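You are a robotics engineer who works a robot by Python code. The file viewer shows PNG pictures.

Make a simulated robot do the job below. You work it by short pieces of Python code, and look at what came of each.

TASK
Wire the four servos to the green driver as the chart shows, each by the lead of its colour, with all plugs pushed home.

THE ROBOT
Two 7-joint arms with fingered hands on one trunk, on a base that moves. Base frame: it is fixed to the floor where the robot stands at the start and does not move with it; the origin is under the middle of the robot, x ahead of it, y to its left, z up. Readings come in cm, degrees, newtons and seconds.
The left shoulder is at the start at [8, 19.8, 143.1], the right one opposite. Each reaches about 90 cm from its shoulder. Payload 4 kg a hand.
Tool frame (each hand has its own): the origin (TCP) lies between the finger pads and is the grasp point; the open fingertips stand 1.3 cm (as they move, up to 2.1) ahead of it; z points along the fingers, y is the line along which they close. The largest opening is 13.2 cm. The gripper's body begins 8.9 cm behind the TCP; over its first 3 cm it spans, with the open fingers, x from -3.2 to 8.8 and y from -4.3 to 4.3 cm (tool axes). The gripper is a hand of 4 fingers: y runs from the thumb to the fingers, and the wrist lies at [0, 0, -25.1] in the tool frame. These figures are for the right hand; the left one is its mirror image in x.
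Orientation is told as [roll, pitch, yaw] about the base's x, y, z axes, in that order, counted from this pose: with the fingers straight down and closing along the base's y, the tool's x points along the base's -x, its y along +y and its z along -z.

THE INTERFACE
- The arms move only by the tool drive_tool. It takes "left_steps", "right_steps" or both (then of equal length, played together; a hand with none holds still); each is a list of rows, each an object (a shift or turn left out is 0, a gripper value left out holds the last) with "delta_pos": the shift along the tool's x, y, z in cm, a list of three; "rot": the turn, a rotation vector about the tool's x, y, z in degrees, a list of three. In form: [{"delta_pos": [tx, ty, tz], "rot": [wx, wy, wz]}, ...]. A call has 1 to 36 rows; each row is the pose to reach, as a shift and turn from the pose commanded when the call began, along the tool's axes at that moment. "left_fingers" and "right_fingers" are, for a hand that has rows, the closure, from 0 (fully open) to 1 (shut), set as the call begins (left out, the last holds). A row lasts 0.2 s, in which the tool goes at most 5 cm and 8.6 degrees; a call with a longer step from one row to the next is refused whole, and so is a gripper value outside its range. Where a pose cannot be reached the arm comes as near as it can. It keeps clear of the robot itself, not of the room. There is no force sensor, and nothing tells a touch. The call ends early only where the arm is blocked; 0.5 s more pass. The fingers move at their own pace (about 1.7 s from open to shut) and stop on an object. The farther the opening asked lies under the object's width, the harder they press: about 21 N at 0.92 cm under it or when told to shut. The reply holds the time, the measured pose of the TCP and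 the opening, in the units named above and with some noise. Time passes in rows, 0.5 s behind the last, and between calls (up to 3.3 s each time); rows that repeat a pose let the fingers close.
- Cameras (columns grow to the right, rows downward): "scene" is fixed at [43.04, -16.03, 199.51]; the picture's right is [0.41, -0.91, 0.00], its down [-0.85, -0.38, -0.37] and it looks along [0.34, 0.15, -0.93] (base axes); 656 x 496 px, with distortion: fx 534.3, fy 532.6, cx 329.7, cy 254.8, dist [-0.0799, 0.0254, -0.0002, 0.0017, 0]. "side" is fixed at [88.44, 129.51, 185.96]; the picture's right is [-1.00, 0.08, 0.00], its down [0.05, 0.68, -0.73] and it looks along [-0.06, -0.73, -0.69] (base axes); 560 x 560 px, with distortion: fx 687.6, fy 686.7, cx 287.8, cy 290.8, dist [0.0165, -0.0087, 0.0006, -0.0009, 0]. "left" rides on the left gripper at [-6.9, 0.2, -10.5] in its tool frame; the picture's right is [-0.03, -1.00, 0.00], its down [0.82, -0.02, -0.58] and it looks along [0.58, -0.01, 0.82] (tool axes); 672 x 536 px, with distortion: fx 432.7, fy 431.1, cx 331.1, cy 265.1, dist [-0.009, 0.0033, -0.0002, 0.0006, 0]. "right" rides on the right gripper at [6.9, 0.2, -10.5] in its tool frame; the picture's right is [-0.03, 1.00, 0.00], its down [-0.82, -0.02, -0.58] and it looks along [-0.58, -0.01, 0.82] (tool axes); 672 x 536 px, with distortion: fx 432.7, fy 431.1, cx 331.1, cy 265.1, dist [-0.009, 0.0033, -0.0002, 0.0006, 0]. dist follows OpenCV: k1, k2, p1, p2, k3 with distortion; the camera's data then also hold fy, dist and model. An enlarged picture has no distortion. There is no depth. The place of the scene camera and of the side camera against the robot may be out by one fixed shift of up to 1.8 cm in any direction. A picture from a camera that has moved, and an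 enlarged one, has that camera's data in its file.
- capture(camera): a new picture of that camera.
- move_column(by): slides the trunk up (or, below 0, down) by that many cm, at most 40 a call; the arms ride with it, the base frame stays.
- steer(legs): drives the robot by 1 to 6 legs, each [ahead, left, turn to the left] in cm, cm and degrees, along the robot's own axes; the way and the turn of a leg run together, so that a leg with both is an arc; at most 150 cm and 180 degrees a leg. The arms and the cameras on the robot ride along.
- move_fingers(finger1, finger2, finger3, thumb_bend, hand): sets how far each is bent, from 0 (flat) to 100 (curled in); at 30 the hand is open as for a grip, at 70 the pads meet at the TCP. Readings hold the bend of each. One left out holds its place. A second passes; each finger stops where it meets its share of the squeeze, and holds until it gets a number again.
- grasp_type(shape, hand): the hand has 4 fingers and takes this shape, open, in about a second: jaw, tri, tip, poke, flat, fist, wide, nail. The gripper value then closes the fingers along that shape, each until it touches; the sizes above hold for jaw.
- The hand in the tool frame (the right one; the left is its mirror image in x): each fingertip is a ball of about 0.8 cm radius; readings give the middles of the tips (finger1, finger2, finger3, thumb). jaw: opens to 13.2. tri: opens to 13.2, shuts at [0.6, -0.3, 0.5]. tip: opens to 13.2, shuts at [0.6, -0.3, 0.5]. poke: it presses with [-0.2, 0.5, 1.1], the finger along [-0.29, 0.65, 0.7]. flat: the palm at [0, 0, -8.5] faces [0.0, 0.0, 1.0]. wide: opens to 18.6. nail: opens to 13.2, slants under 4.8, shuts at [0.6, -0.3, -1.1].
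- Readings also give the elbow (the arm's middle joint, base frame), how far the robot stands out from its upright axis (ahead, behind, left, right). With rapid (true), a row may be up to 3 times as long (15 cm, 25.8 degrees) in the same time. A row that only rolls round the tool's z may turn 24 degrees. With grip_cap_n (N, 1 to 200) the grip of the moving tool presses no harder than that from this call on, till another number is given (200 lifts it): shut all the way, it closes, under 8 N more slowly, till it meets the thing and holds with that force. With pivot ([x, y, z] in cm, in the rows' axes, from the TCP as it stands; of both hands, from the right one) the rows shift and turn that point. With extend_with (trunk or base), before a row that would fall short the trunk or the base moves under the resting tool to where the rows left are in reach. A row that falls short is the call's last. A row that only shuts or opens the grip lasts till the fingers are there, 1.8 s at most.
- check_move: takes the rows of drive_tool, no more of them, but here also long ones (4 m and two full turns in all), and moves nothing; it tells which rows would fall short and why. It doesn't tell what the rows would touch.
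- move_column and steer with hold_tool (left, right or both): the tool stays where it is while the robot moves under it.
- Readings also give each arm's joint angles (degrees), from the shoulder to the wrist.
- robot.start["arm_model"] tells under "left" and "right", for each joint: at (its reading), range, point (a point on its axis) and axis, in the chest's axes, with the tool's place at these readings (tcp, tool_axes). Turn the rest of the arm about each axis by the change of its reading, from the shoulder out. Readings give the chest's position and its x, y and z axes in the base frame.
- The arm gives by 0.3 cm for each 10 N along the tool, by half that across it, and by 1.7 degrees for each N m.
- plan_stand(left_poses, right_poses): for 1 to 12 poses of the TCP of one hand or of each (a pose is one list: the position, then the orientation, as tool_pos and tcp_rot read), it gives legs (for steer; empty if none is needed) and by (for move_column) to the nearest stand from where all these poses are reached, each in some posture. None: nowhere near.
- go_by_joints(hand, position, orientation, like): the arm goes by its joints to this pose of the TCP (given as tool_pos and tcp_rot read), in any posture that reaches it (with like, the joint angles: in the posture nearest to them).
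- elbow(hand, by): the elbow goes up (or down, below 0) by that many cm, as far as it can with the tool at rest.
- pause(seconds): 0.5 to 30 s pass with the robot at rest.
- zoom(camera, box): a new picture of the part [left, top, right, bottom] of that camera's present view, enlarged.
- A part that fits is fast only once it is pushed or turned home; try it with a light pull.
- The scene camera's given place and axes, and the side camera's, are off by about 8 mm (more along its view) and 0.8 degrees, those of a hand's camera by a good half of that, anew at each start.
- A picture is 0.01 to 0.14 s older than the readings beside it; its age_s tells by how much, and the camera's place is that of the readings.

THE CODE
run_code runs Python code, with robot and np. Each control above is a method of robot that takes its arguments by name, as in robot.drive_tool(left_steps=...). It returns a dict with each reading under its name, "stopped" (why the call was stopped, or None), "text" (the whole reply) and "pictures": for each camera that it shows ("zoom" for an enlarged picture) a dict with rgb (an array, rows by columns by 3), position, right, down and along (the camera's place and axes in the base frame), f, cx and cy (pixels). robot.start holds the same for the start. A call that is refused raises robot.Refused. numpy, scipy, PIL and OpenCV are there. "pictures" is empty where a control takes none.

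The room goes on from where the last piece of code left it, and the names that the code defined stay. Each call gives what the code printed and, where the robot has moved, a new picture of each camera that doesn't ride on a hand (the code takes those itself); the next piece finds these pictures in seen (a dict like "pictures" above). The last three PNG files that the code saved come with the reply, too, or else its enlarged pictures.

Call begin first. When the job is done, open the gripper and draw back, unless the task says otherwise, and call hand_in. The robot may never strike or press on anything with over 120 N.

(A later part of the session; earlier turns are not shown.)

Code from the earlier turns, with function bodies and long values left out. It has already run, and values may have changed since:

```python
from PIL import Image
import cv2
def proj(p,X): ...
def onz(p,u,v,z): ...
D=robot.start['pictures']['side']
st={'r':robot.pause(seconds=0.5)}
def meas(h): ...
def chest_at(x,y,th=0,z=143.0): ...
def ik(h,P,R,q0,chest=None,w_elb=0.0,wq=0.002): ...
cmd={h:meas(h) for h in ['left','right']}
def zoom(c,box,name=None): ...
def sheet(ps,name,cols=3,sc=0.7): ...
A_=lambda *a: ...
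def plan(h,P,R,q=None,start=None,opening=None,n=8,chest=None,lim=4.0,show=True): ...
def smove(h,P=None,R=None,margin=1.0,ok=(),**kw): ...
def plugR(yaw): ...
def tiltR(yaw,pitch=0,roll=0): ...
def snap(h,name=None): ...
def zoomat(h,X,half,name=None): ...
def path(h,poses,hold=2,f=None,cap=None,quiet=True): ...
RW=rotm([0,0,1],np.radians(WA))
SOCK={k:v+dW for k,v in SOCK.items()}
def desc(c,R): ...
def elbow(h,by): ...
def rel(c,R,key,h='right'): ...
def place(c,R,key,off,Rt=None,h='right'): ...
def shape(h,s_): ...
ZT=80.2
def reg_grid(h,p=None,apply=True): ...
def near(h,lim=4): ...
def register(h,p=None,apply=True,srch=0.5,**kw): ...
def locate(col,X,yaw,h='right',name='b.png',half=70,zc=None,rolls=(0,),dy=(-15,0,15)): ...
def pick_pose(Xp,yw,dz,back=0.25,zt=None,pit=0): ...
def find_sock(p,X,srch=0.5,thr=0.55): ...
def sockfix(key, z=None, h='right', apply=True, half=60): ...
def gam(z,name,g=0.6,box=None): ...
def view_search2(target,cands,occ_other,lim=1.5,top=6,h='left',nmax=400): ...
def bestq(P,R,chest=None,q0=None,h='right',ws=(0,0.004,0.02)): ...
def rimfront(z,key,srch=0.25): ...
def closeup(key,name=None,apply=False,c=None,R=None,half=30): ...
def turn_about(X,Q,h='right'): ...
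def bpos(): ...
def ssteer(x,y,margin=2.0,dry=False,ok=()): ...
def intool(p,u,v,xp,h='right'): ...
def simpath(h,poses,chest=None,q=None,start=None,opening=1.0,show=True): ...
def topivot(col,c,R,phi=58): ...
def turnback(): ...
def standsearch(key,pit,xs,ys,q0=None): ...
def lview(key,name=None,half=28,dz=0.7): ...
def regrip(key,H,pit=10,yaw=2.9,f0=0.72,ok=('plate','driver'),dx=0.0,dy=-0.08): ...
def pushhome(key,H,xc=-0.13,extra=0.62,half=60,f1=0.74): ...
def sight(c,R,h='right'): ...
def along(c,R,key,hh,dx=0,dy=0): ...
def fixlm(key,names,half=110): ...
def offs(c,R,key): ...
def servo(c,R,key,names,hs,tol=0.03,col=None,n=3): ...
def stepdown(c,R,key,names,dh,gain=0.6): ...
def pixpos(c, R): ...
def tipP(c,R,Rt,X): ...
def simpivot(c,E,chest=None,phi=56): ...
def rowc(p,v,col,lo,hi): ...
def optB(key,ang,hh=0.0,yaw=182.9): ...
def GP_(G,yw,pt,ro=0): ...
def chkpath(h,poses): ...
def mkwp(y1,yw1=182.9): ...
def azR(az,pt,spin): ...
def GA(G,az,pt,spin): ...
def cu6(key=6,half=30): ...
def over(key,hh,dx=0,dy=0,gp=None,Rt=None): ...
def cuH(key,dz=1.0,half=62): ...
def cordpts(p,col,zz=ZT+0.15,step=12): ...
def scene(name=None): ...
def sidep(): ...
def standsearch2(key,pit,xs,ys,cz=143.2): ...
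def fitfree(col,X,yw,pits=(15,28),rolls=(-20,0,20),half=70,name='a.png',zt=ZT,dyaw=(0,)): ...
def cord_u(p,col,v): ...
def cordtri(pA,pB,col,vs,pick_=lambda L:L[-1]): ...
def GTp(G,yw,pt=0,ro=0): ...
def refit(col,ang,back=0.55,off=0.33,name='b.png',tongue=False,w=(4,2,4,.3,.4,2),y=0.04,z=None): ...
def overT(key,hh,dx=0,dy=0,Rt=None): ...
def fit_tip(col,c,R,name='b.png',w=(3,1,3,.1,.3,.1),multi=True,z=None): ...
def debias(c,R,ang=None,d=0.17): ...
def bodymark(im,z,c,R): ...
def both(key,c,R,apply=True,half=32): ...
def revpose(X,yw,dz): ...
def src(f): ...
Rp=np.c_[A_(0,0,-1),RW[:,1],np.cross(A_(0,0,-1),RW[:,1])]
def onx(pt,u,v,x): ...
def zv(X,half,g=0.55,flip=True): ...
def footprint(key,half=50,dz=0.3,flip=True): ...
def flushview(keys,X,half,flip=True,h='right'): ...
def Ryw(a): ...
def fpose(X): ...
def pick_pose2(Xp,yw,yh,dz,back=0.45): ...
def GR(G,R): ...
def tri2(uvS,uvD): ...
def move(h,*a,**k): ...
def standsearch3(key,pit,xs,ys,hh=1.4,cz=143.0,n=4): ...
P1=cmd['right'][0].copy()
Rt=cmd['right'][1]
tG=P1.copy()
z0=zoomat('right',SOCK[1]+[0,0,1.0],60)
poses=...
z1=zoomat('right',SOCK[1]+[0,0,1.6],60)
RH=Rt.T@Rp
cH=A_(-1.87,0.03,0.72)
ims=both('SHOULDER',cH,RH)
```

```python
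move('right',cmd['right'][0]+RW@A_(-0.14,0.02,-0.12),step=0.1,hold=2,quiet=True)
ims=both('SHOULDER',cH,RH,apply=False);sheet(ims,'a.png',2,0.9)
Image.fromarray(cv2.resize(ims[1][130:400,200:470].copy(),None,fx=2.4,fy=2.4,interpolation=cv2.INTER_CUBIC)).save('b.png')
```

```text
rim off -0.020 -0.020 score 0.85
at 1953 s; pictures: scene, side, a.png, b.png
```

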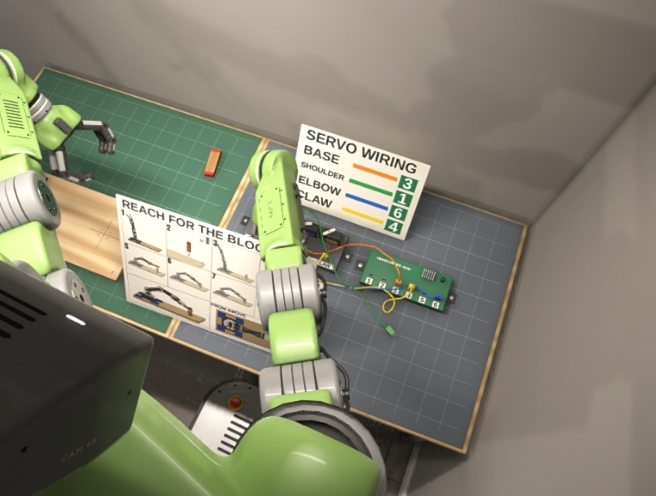

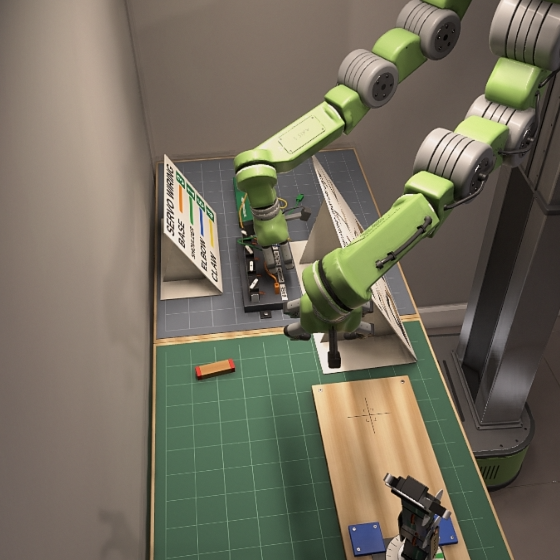

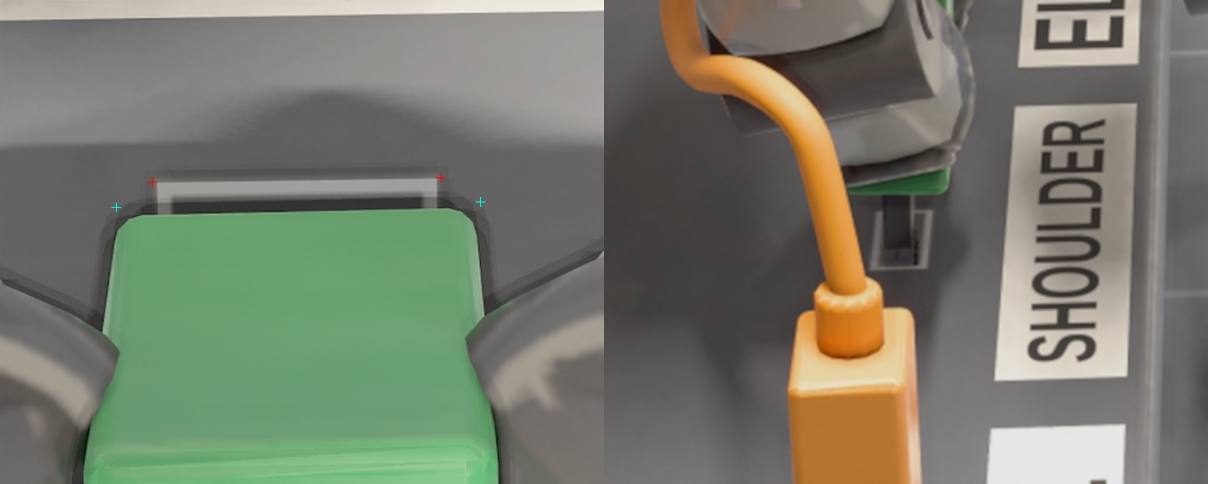

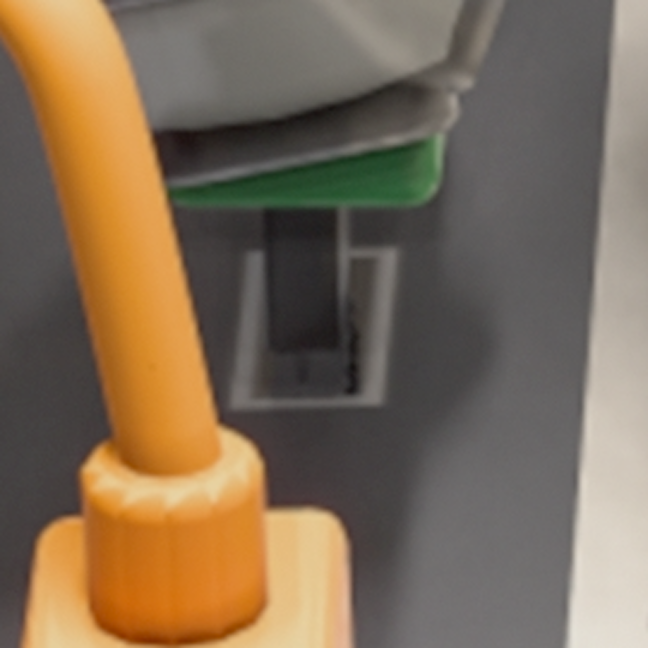

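```python
Pm=cmd['right'][0]+[0,0,-0.13];ims=[]
def lz(key,half=20,dz=0.6):
    zl=zoomat('left',SOCK[key]+[0,0,dz],half);return (255*(zl['rgb']/255.)**0.7).astype(np.uint8)[::-1,::-1]
for dx,dy,dz in ((-0.03,-0.01,0.28),(-0.1,-0.035,0.6)):
    move('right',Pm+RW@A_(dx,dy,-dz),step=0.1,hold=1,quiet=True);ims+=[cu6('SHOULDER',45)[::-1,::-1],lz('SHOULDER')];print(meas('right')[0]-cmd['right'][0])
sheet(ims,'a.png',2,0.85)
```

```text
[-0.06  0.15  0.13]
[-0.02  0.2   0.27]
at 1955 s; pictures: scene, side, a.png
```

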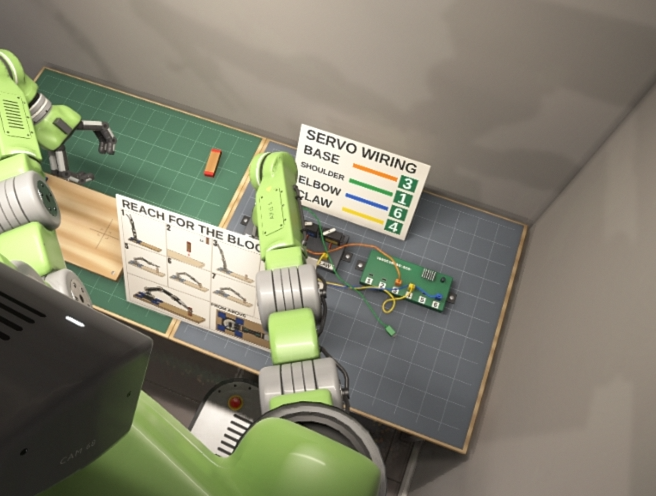

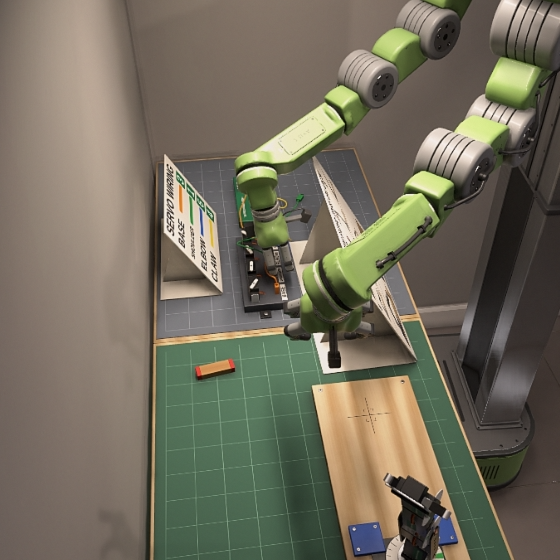

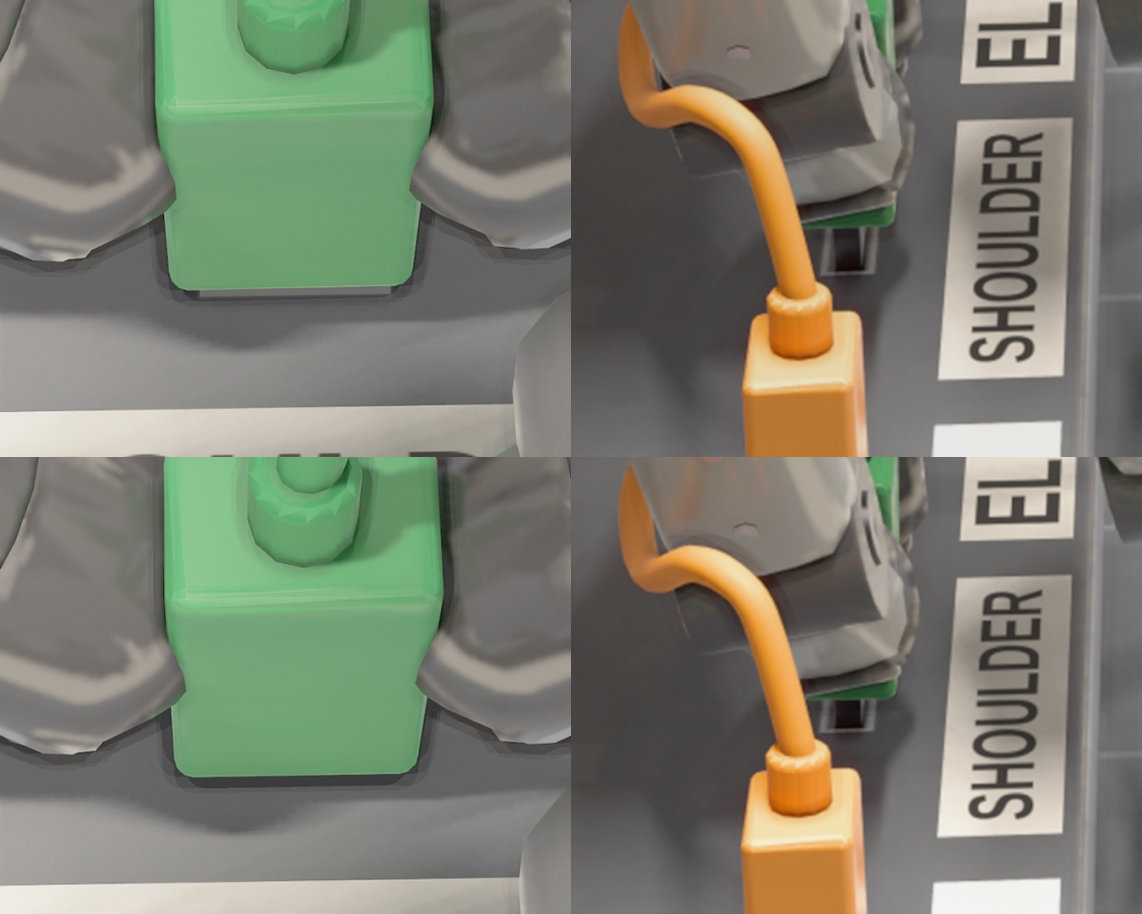

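```python
ims=[]
for dx,dy,dz in ((-0.16,-0.02,1.0),(-0.23,-0.04,1.4)):
    move('right',Pm+RW@A_(dx,dy,-dz),step=0.12,hold=1,quiet=True);ims+=[cu6('SHOULDER',55)[::-1,::-1],lz('SHOULDER')];print(meas('right')[0]-cmd['right'][0],st['r']['right_fingertips'])
sheet(ims,'a.png',2,0.85);print(near('right',5))
```

```text
[-0.02  0.2   0.24] [[1.86, 0.61, 0.39], [-1.82, 1.08, 0.49], [-1.75, -1.25, 0.44], [1.86, -0.42, 0.39]]
[0.04 0.19 0.54] [[1.86, 0.61, 0.39], [-1.83, 1.03, 0.49], [-1.75, -1.25, 0.44], [1.86, -0.42, 0.39]]
{'card': (1.9, 'fore'), 'servos': (2.4, 'finger'), 'plate': (0.6, 'finger'), 'table': (2.7, 'finger')}
at 1958 s; pictures: scene, side, a.png
```

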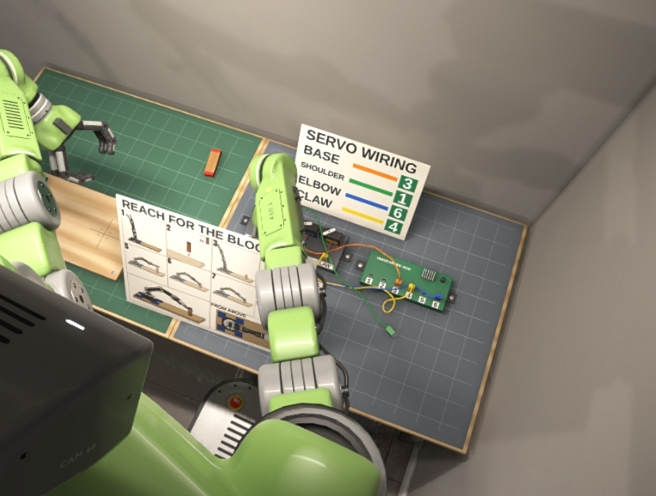

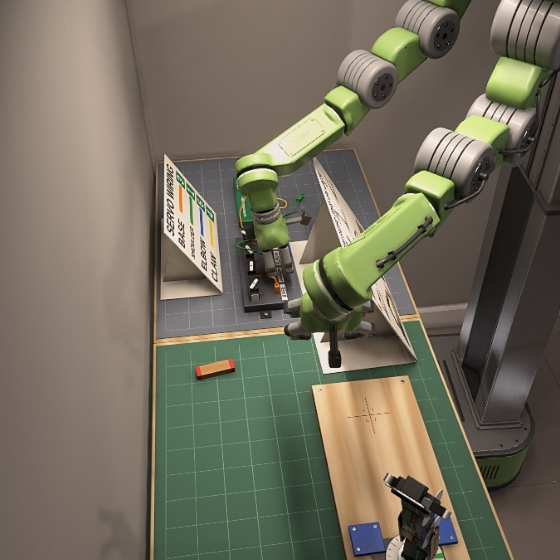

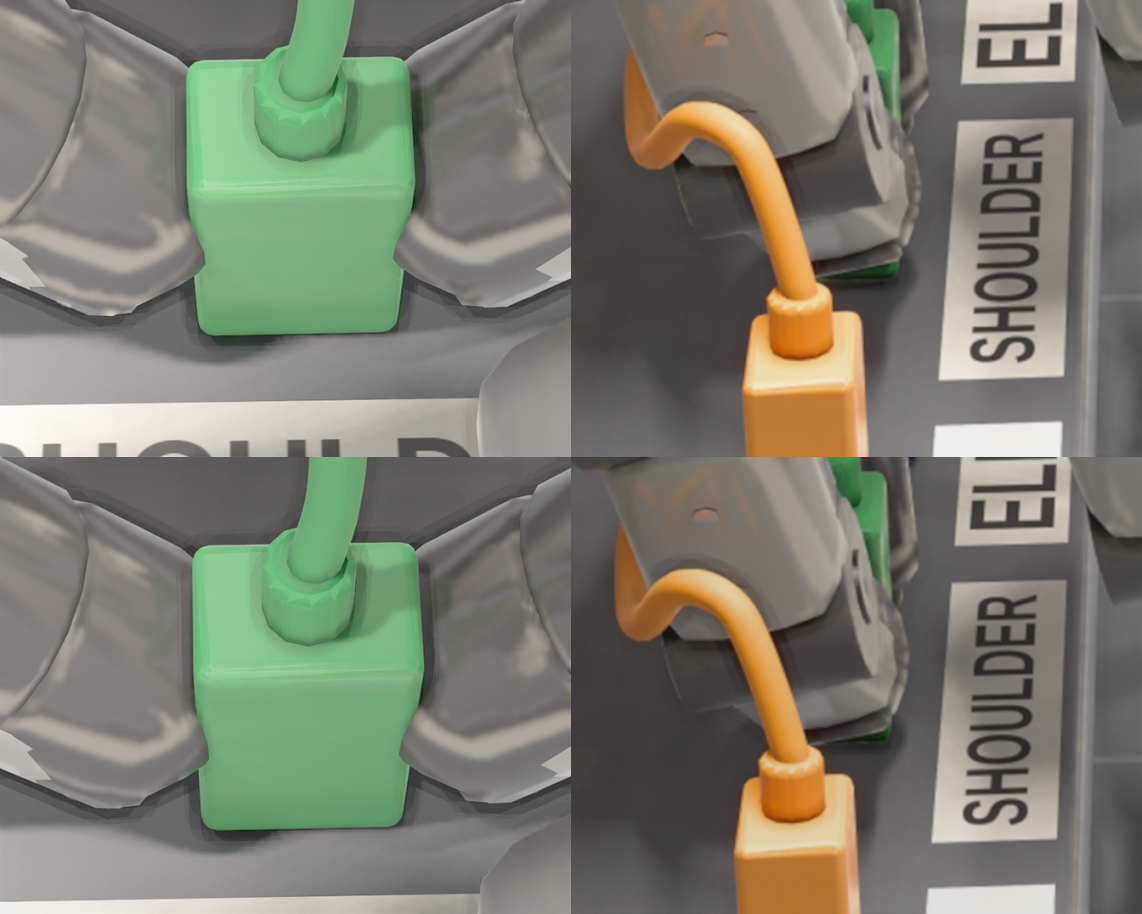

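```python
move('right',Pm+RW@A_(-0.1,-0.02,-0.85),step=0.15,hold=1,quiet=True)
move('right',f=0.85,hold=6,quiet=True);print(st['r']['right_fingertips'])
smove('right',*overT('SHOULDER',5.5,-0.3,0,Rt),step=0.8,margin=1.2,ok=('servos','plate','table'),hold=2)
Image.fromarray(snap('right')['rgb'][::-1,::-1]).save('a.png')
Image.fromarray(lz('SHOULDER',24,1.0)).save('b.png');Image.fromarray(lz('SHOULDER',70,2.0)).save('c.png')
```

```text
[[1.81, 1.82, 0.49], [-1.79, 1.85, 0.6], [-1.84, -1.8, 0.52], [1.82, -1.77, 0.49]]
right [80.85 13.61 88.76] [-0.2, 11.2, 2.9] err [-0.11  0.16  0.04] 0.28 open 1.96 q [-33.0, 27.3, 33.6, 21.0, 149.0, 111.6, 83.4]
at 1963 s; pictures: scene, side, a.png, b.png, c.png
```

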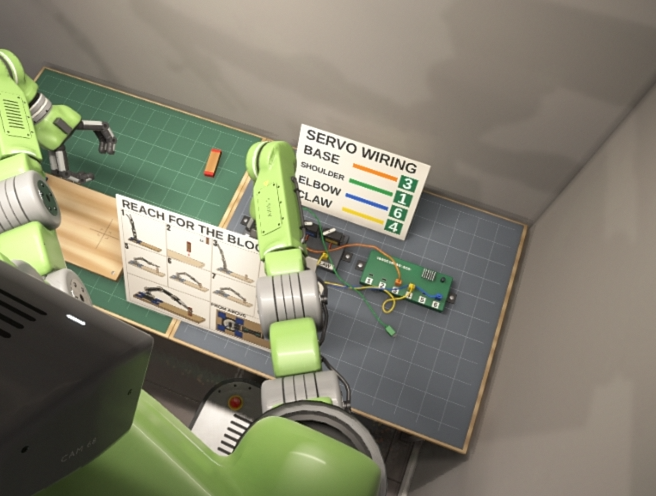

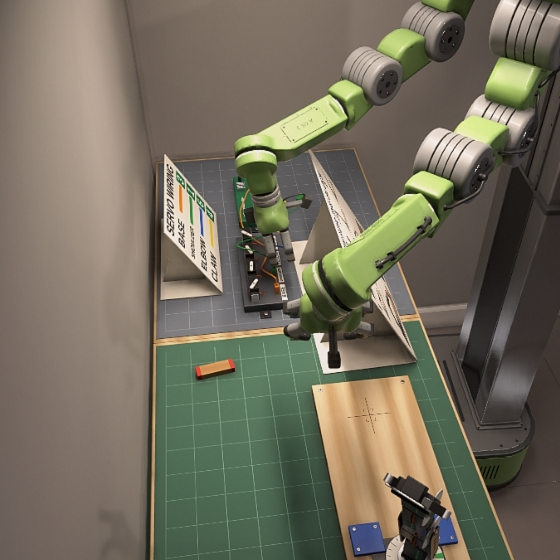

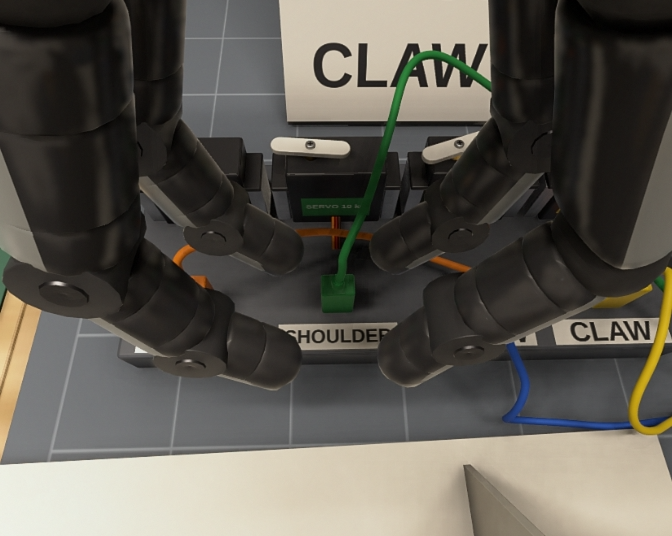

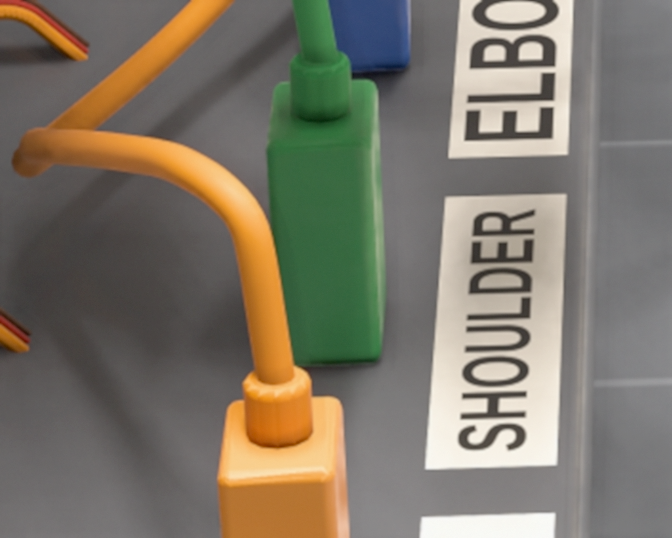

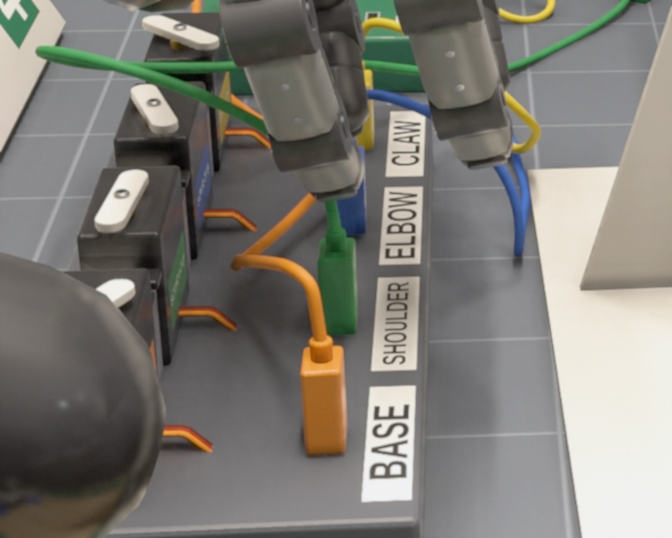

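```python
smove('right',*overT('SHOULDER',9,1.0,0,Rt),step=1.2,margin=1.5,ok=('servos',),quiet=True)
smove('right',*overT('SHOULDER',17,1.2,0,Rt),step=1.5,margin=1.8,ok=('servos',),quiet=True)
for G in ((84,3,100.5),(83,-8,100)):
    smove('right',*GTp(G,2.9,9),step=2,astep=4,margin=1.8,quiet=True)
smove('right',*GTp((77,-15,96),-30,0),step=2,astep=4,margin=1.8)
sheet([lz(k,22,1.0) for k in('BASE','SHOULDER','ELBOW','CLAW')],'a.png',2,0.8)
shape('right','nail')
move('right',f=0.7,hold=3,quiet=True)
print(register('right',srch=0.9,tr=0.5,rot=0.3))
p=snap('right');Image.fromarray(p['rgb']).save('b.png')
```

```text
right [ 75.24 -13.94  96.27] [0.0, -0.1, -30.2] err [-0.2   0.16 -0.23] 0.22 open 1.96 q [-2.7, -37.3, 82.1, 57.3, 134.6, 127.6, 77.3]
reg [5, 'L5'] shift [-0.11  0.1  -0.3  -0.    0.01 -0.02] res 0.2
[-0.11  0.1  -0.3  -0.    0.01 -0.02]
at 1976 s; pictures: scene, side, a.png, b.png
```

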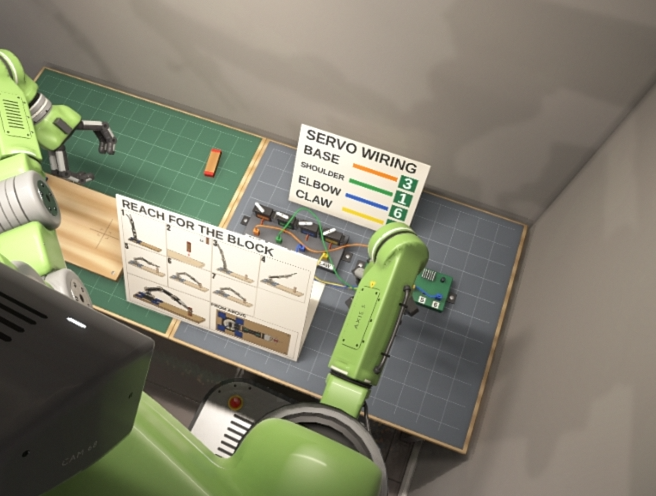

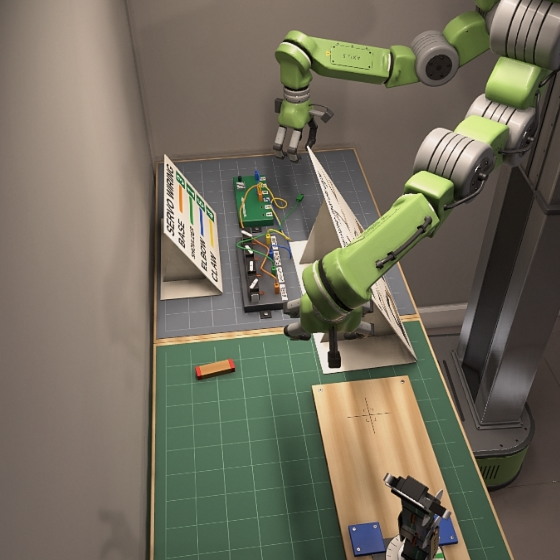

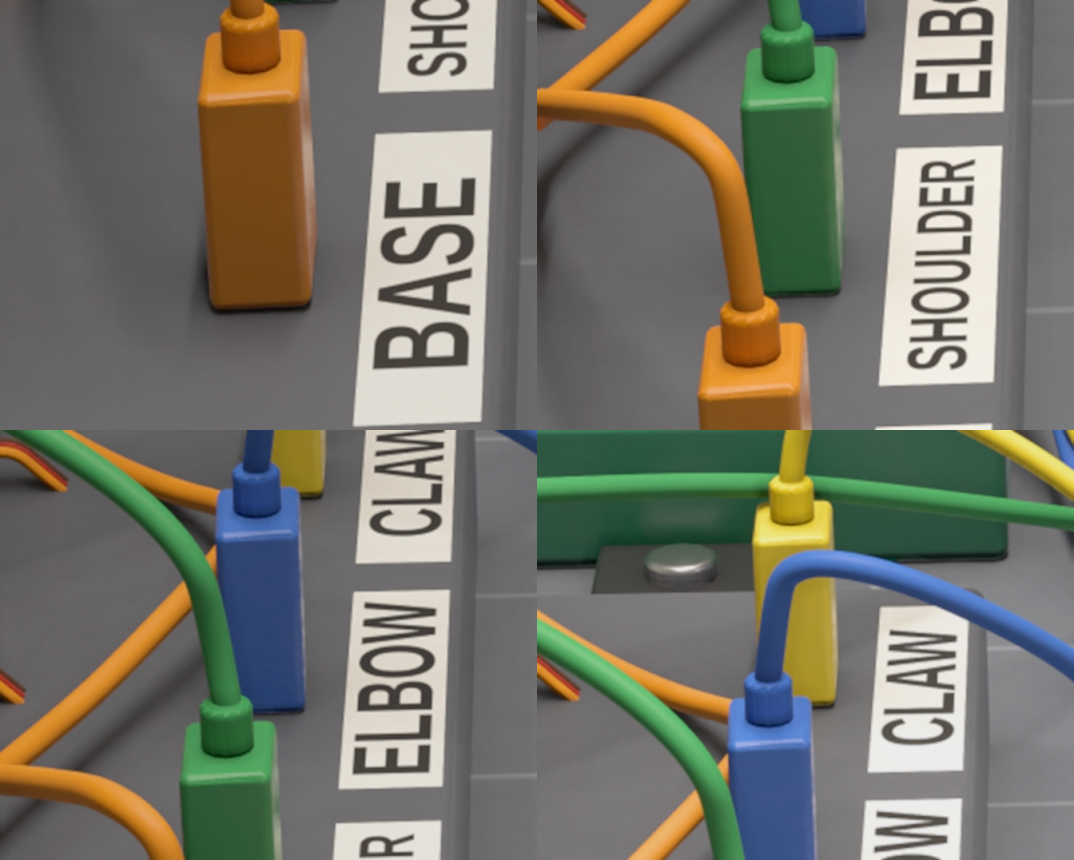

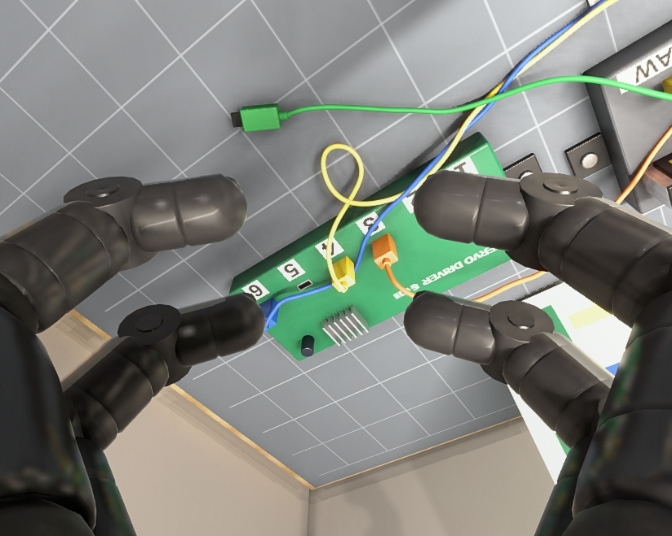

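```python
Xg,ywg=locate('green',onz(p,260,117,ZT+0.5),-118,half=55)
Pk,Rk=pick_pose(Xg,ywg,0,0.45)
for bx,by in ((32,4),(29.5,-2),(29.5,4),(29.5,8),(29.5,12),(25,8),(25,12),(34,8)):
    chs=chest_at(bx+0.3,by,0,143.0);s0=(cmd['right'][0],cmd['right'][1]);q,e=ik('right',*s0,np.array(st['r']['right_joint angles']),chs)
    q=q.copy()
    for P,R in (pick_pose(Xg,-75,10,0.45),pick_pose(Xg,ywg,3,0.45),(Pk,Rk)):
        q,em,b=plan('right',P,R,q=q,start=s0,chest=chs,show=False,opening=2.4);s0=(P,R)
    print(bx,by,'e %.2f'%em,q.round(0),{k:v[:2] for k,v in b.items() if v[0]<5 and k!='table'})
r_=chkpath('right',[pick_pose(Xg,-75,10,0.45),pick_pose(Xg,ywg,3,0.45),(Pk,Rk)])
```

```text
locate score 0.88 [ 74.   -18.19  80.67] yaw -116.5 roll 2.0 pitch 0.4
32 4 e 0.15 [  1.   8. -12.  93. 146. 107. 171.] {'driver': (0.9, 'finger')}
29.5 -2 e 2.46 [ -5.  14. -12.  86. 147. 110. 171.] {'driver': (1.0, 'finger')}
29.5 4 e 0.30 [  1.  12. -12.  87. 147. 106. 171.] {'driver': (0.9, 'finger')}
29.5 8 e 0.00 [  7. -11.  41.  50. 151.  96. 171.] {'driver': (0.9, 'finger')}
29.5 12 e 0.00 [ 13. -10.  41.  48. 151.  95. 165.] {'driver': (0.9, 'finger')}
25 8 e 0.00 [  6.   5.  24.  52. 151.  97. 171.] {'driver': (0.9, 'finger')}
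25 12 e 0.00 [ 11.   3.  33.  42. 152.  93. 167.] {'driver': (0.9, 'finger')}
34 8 e 0.00 [  8. -22.  45.  57. 151.  96. 170.] {'driver': (0.9, 'finger')}
every row is in reach
right fingertips at the last pose, as now bent (base frame): [[78.1, -15.7, 81.0], [76.5, -19.0, 81.0], [71.5, -16.5, 81.0], [73.2, -13.3, 81.0]]
at 1976 s; pictures: scene, side, b.png
```

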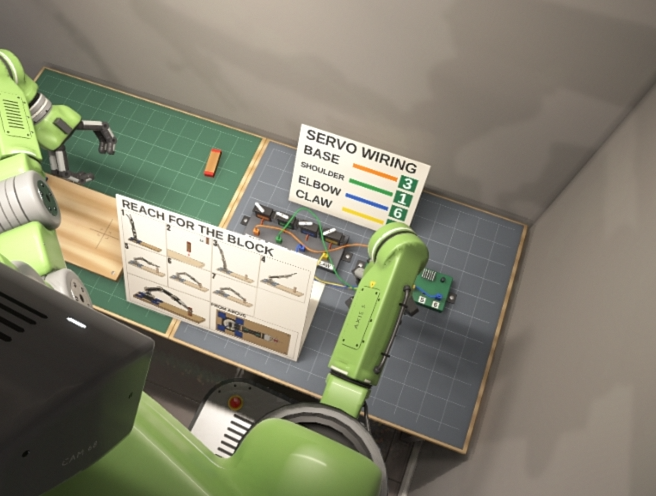

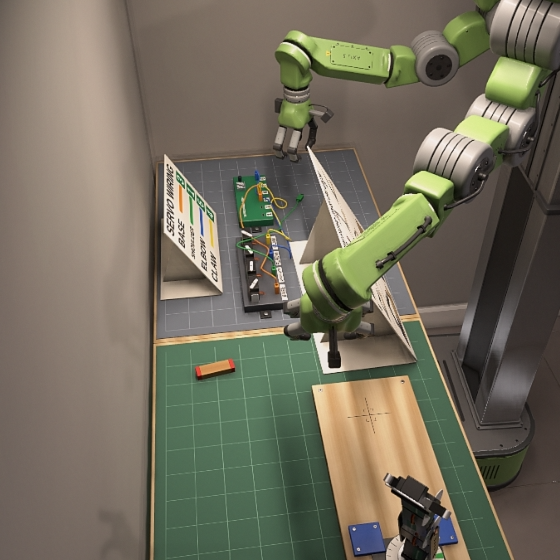

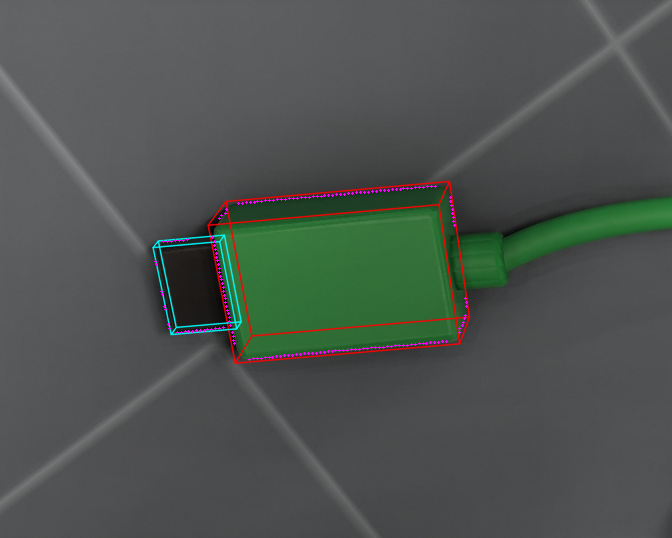

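```python
for P,R in ((A_(78,51,110),tiltR(88,15)),(A_(78,50,118),Ryw(-15)@tiltR(88,10)),(A_(80,45,127),Ryw(-38)@tiltR(89,6))):
    smove('left',P,R,step=2,astep=4,margin=2.5,quiet=True)
move('right',f=0.82,hold=3,quiet=True)
smove('right',*pick_pose(Xg,-75,10,0.45),step=1.5,astep=5,margin=2)
smove('right',*pick_pose2(Xg,ywg,-113,2.6),step=1.2,astep=4,margin=1.5,ok=('table',),hold=3)
print(reg_grid('right'))
Xg,ywg=locate('green',Xg,ywg)
Image.fromarray(snap('right')['rgb']).save('a.png');print(near('right',5))
```

```text
right [ 73.3  -16.01  89.86] [-0.3, 0.3, -75.3] err [-0.12  0.    0.17] 0.52 open 2.28 q [0.8, -34.3, 65.9, 66.5, 138.2, 121.8, 122.4]
right [ 74.8  -16.13  82.33] [-0.1, 0.0, -113.5] err [-0.11 -0.    0.04] 0.51 open 2.28 q [0.9, -22.7, 48.4, 63.2, 145.5, 108.0, 167.9]
   near {'driver': (2.2, 'finger'), 'table': (2.7, 'finger')}
grid [-0.    0.08  0.08] 10
[-0.    0.08  0.08]
locate score 0.99 [ 73.92 -18.31  80.52] yaw -116.0 roll -0.0 pitch -0.0
{'driver': (2.2, 'finger'), 'table': (2.7, 'finger')}
at 1987 s; pictures: scene, side, b.png, a.png
```

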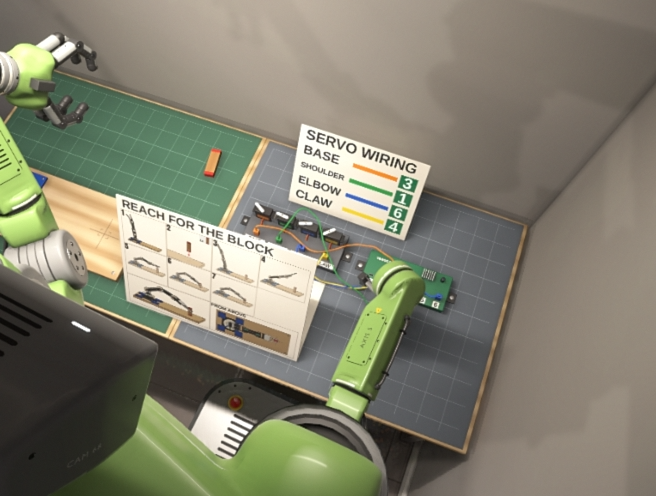

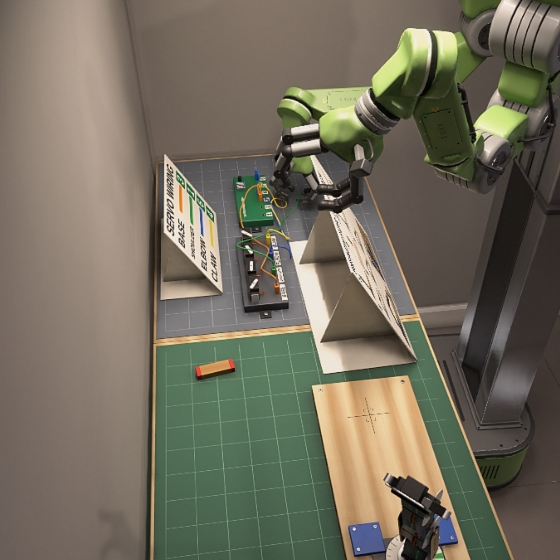

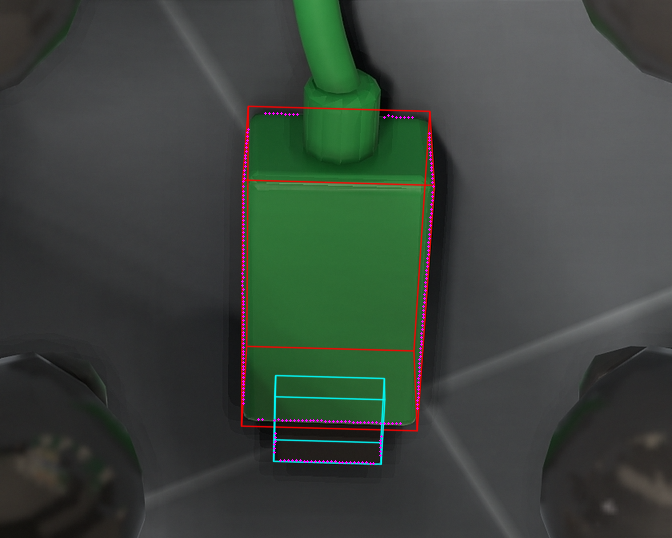

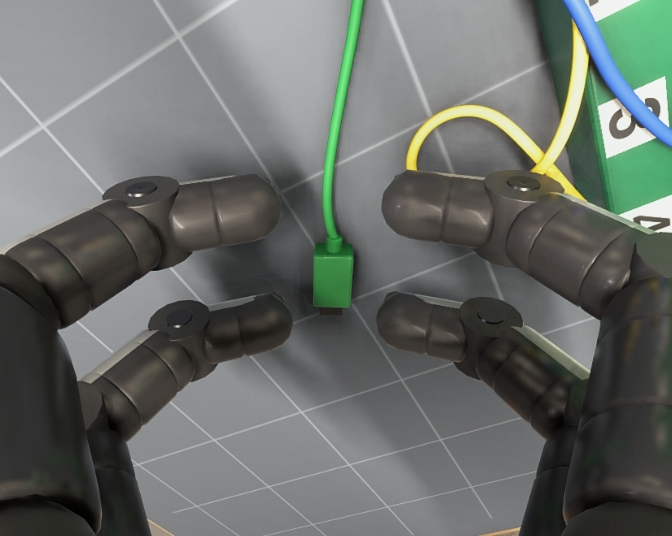

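```python
pj=snap('right');print('loop tip',onz(pj,410,165,ZT+0.16).round(2),'loop top',onz(pj,465,108,ZT+0.16).round(2))
Rs=tiltR(-113,0);tips=np.array(st['r']['right_fingertips']);far=[t for t in tips if t[0]<0 and (Rs@t)[0]>-1.5 and t[1]>0][0];print(far,Rs@far)
ax_=plugR(ywg)[:,0];lat=Rs[:,1];print(ax_,lat)
X0=A_(Xg[0],Xg[1],0)-ax_*0.55+lat*1.95
move('right',*fpose(X0+[0,0,ZT+1.08]),step=0.6,hold=1,quiet=True)
move('right',*fpose(X0-lat*2.5+[0,0,ZT+1.05]),step=0.3,hold=1,quiet=True);p1=snap('right')
move('right',*fpose(X0-lat*2.1+[0,0,ZT+1.2]),step=0.3,hold=0,quiet=True)
move('right',*fpose(X0-lat*2.0+[0,0,ZT+3.0]),step=0.8,hold=2,quiet=True)
Xg,ywg=locate('green',Xg-lat*2.0,ywg,half=80,dy=(-20,-10,0,10,20))
sheet([p1,snap('right')],'a.png',2,0.8)
```

```text
loop tip [ 77.66 -15.61  80.36] loop top [ 79.57 -14.65  80.36]
[-1.78  1.92 -1.14] [ 1.07 -2.39  1.14]
[-0.44 -0.9   0.  ] [ 0.92 -0.39  0.  ]
locate score 0.98 [ 72.04 -17.73  80.5 ] yaw -118.1 roll -0.1 pitch -0.4
at 1992 s; pictures: scene, side, b.png, a.png
```

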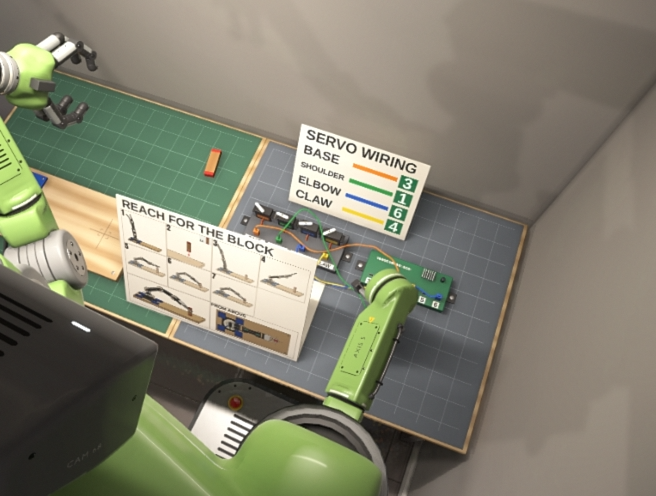

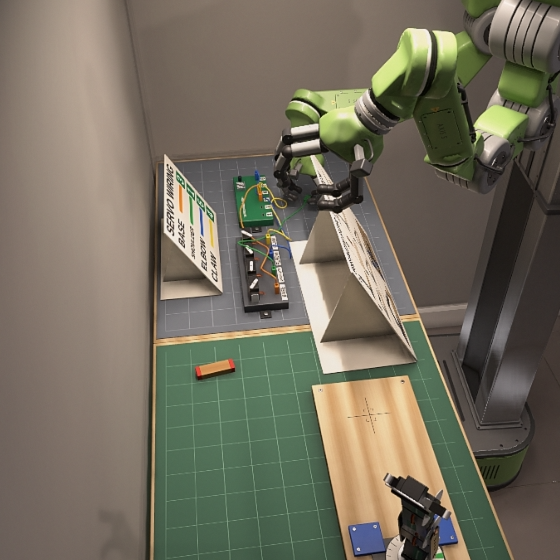

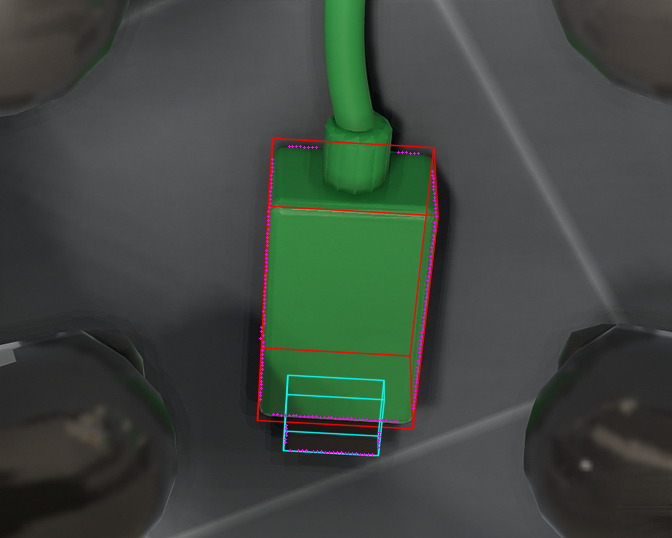

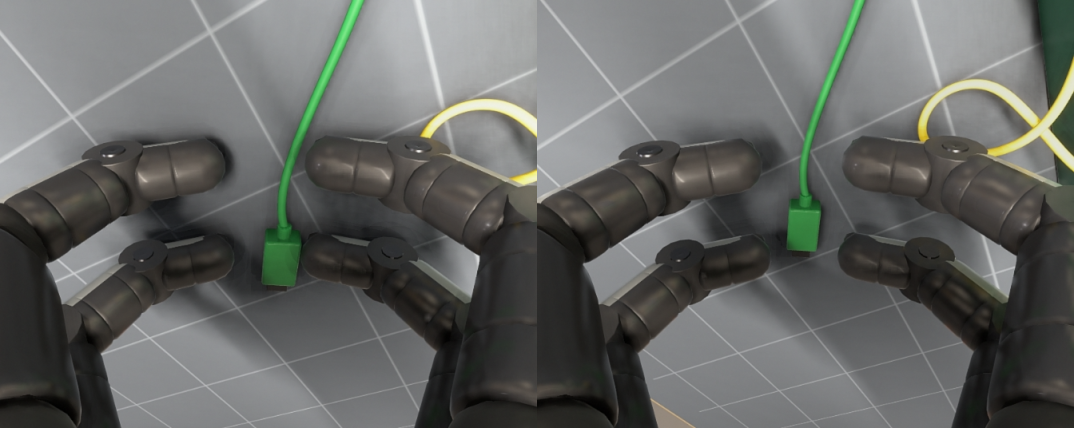

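```python
r_=chkpath('right',[pick_pose2(Xg,ywg,-115.5,1.2),pick_pose2(Xg,ywg,-115.5,-0.15)])
move('right',*pick_pose2(Xg,ywg,-115.5,1.2),hold=2,quiet=True)
Xg,ywg=locate('green',Xg,ywg,name=None)
move('right',*pick_pose2(Xg,ywg,-115.5,-0.15),step=0.5,hold=2)
move('right',f=0.96,cap=5,hold=10,quiet=True);print(st['r']['right_fingertips'])
move('right',cmd['right'][0]+[0,0,2.4],step=0.8,hold=2,quiet=True)
ch,Rh=refit('green',0)
Image.fromarray(snap('right')['rgb']).save('a.png')
```

```text
every row is in reach
right fingertips at the last pose, as now bent (base frame): [[75.5, -15.0, 80.8], [73.9, -18.2, 80.8], [70.3, -16.5, 80.8], [71.9, -13.2, 80.8]]
locate score 1.00 [ 72.   -17.79  80.49] yaw -118.5 roll -0.1 pitch -0.1
right [ 72.87 -15.9   79.75] [-0.1, 0.1, -116.0] err [-0.12 -0.13  0.21] 0.52 open 2.34 q [0.6, -23.7, 44.2, 64.9, 147.8, 103.3, 173.0]
[[1.83, 0.85, -1.25], [-1.74, 1.34, -1.19], [-1.82, -1.22, -1.22], [1.86, -1.18, -1.3]]
score 1.00 rel grip [ 0.51 -0.01 -0.4 ] centre [-2.29  0.04 -0.8 ] ang 0.3 side -1.7 twist -0.3 tip [-4.03 -0.02 -0.79]
at 1998 s; pictures: scene, side, b.png, a.png
```

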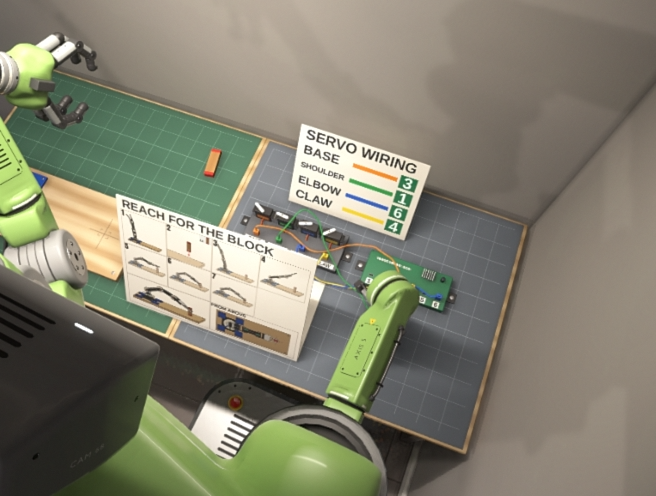

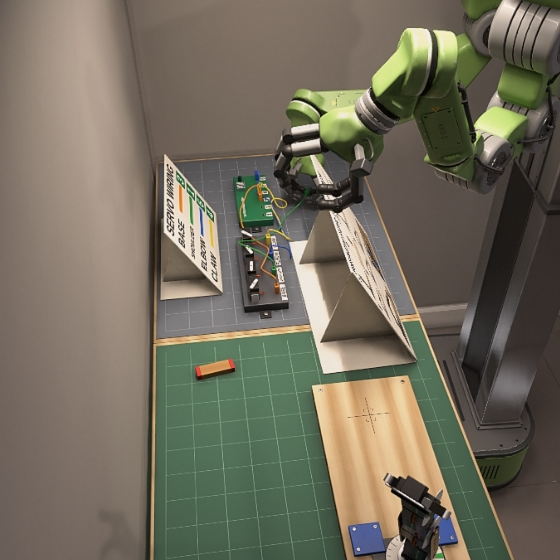

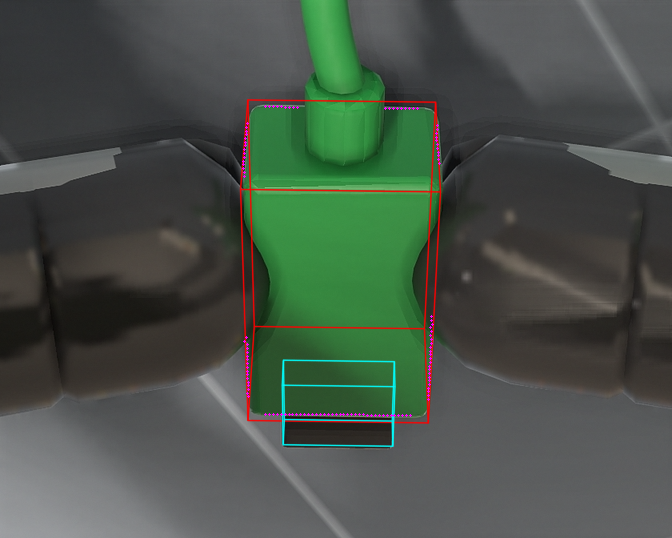

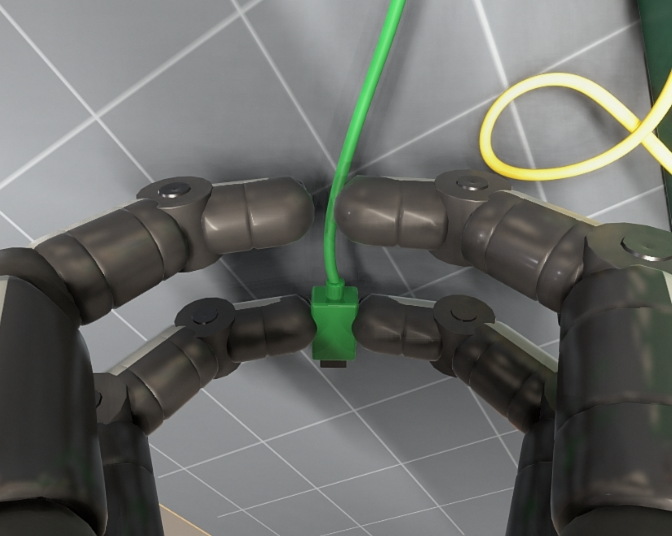

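```python
wp=[GR((74,-16,90),tiltR(-105,0)),GR((80,-13,98),Ryw(-6)@tiltR(-60,0)),GR((85.5,-10,103),Ryw(-14)@tiltR(-5,0)),GR((86,-10,104),Ryw(-16)@tiltR(45,0))]
simpath('right',wp);r_=chkpath('right',wp)
for P,R in wp: smove('right',P,R,step=1.2,astep=4,margin=2.0,ok=('table',))
ch,Rh=refit('green',0,name=None)
Image.fromarray(snap('right')['rgb']).save('a.png')
u,v=proj(D,A_(85,0,93));z2=zoom('side',[u-60,v-60,u+60,v+60]);Image.fromarray(z2['rgb']).save('b.png')
```

```text
plan right ikerr 0.00 [ -2. -28.  58.  69. 138. 122. 155.] {'table': (3.8, 'finger', np.float64(0.25))}
plan right ikerr 0.00 [ -6. -28.  72.  64. 135. 127. 111.] {'card': (2.5, 'cam', np.float64(1.0))}
plan right ikerr 0.00 [ -8. -26.  80.  57. 137. 120.  62.] {'card': (3.2, 'cam', np.float64(0.25))}
plan right ikerr 0.00 [ -6. -28.  86.  51. 140. 115.  13.] {}
every row is in reach
right fingertips at the last pose, as now bent (base frame): [[82.9, -12.1, 103.4], [85.0, -9.2, 103.9], [86.7, -10.9, 104.4], [84.2, -13.5, 103.8]]
right [ 74.35 -14.23  88.89] [0.0, 0.0, -105.4] err [-0.12  0.03  0.02] 0.4 open 1.02 q [-2.2, -28.4, 57.2, 70.5, 137.3, 123.1, 154.7]
right [ 79.25 -11.59  96.74] [5.2, -2.8, -60.4] err [ 0.03 -0.15 -0.04] 0.33 open 1.02 q [-6.3, -27.6, 70.3, 65.2, 134.0, 127.6, 110.8]
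   near {'card': (2.5, 'cam')}
right [ 83.92  -9.87 101.71] [1.4, -13.7, -5.3] err [-0.11 -0.03  0.24] 0.31 open 1.02 q [-8.5, -25.0, 76.9, 60.0, 136.3, 121.6, 61.1]
right [ 85.08 -11.32 102.63] [-11.6, -11.1, 46.0] err [-0.01 -0.05  0.07] 0.25 open 1.02 q [-6.4, -27.0, 81.7, 56.7, 138.6, 117.4, 11.6]
score 0.96 rel grip [ 0.56 -0.   -0.53] centre [-2.39  0.05 -0.73] ang -5.4 side -1.7 twist -0.7 tip [-4.13 -0.01 -0.89]
at 2009 s; pictures: scene, side, a.png, b.png
```

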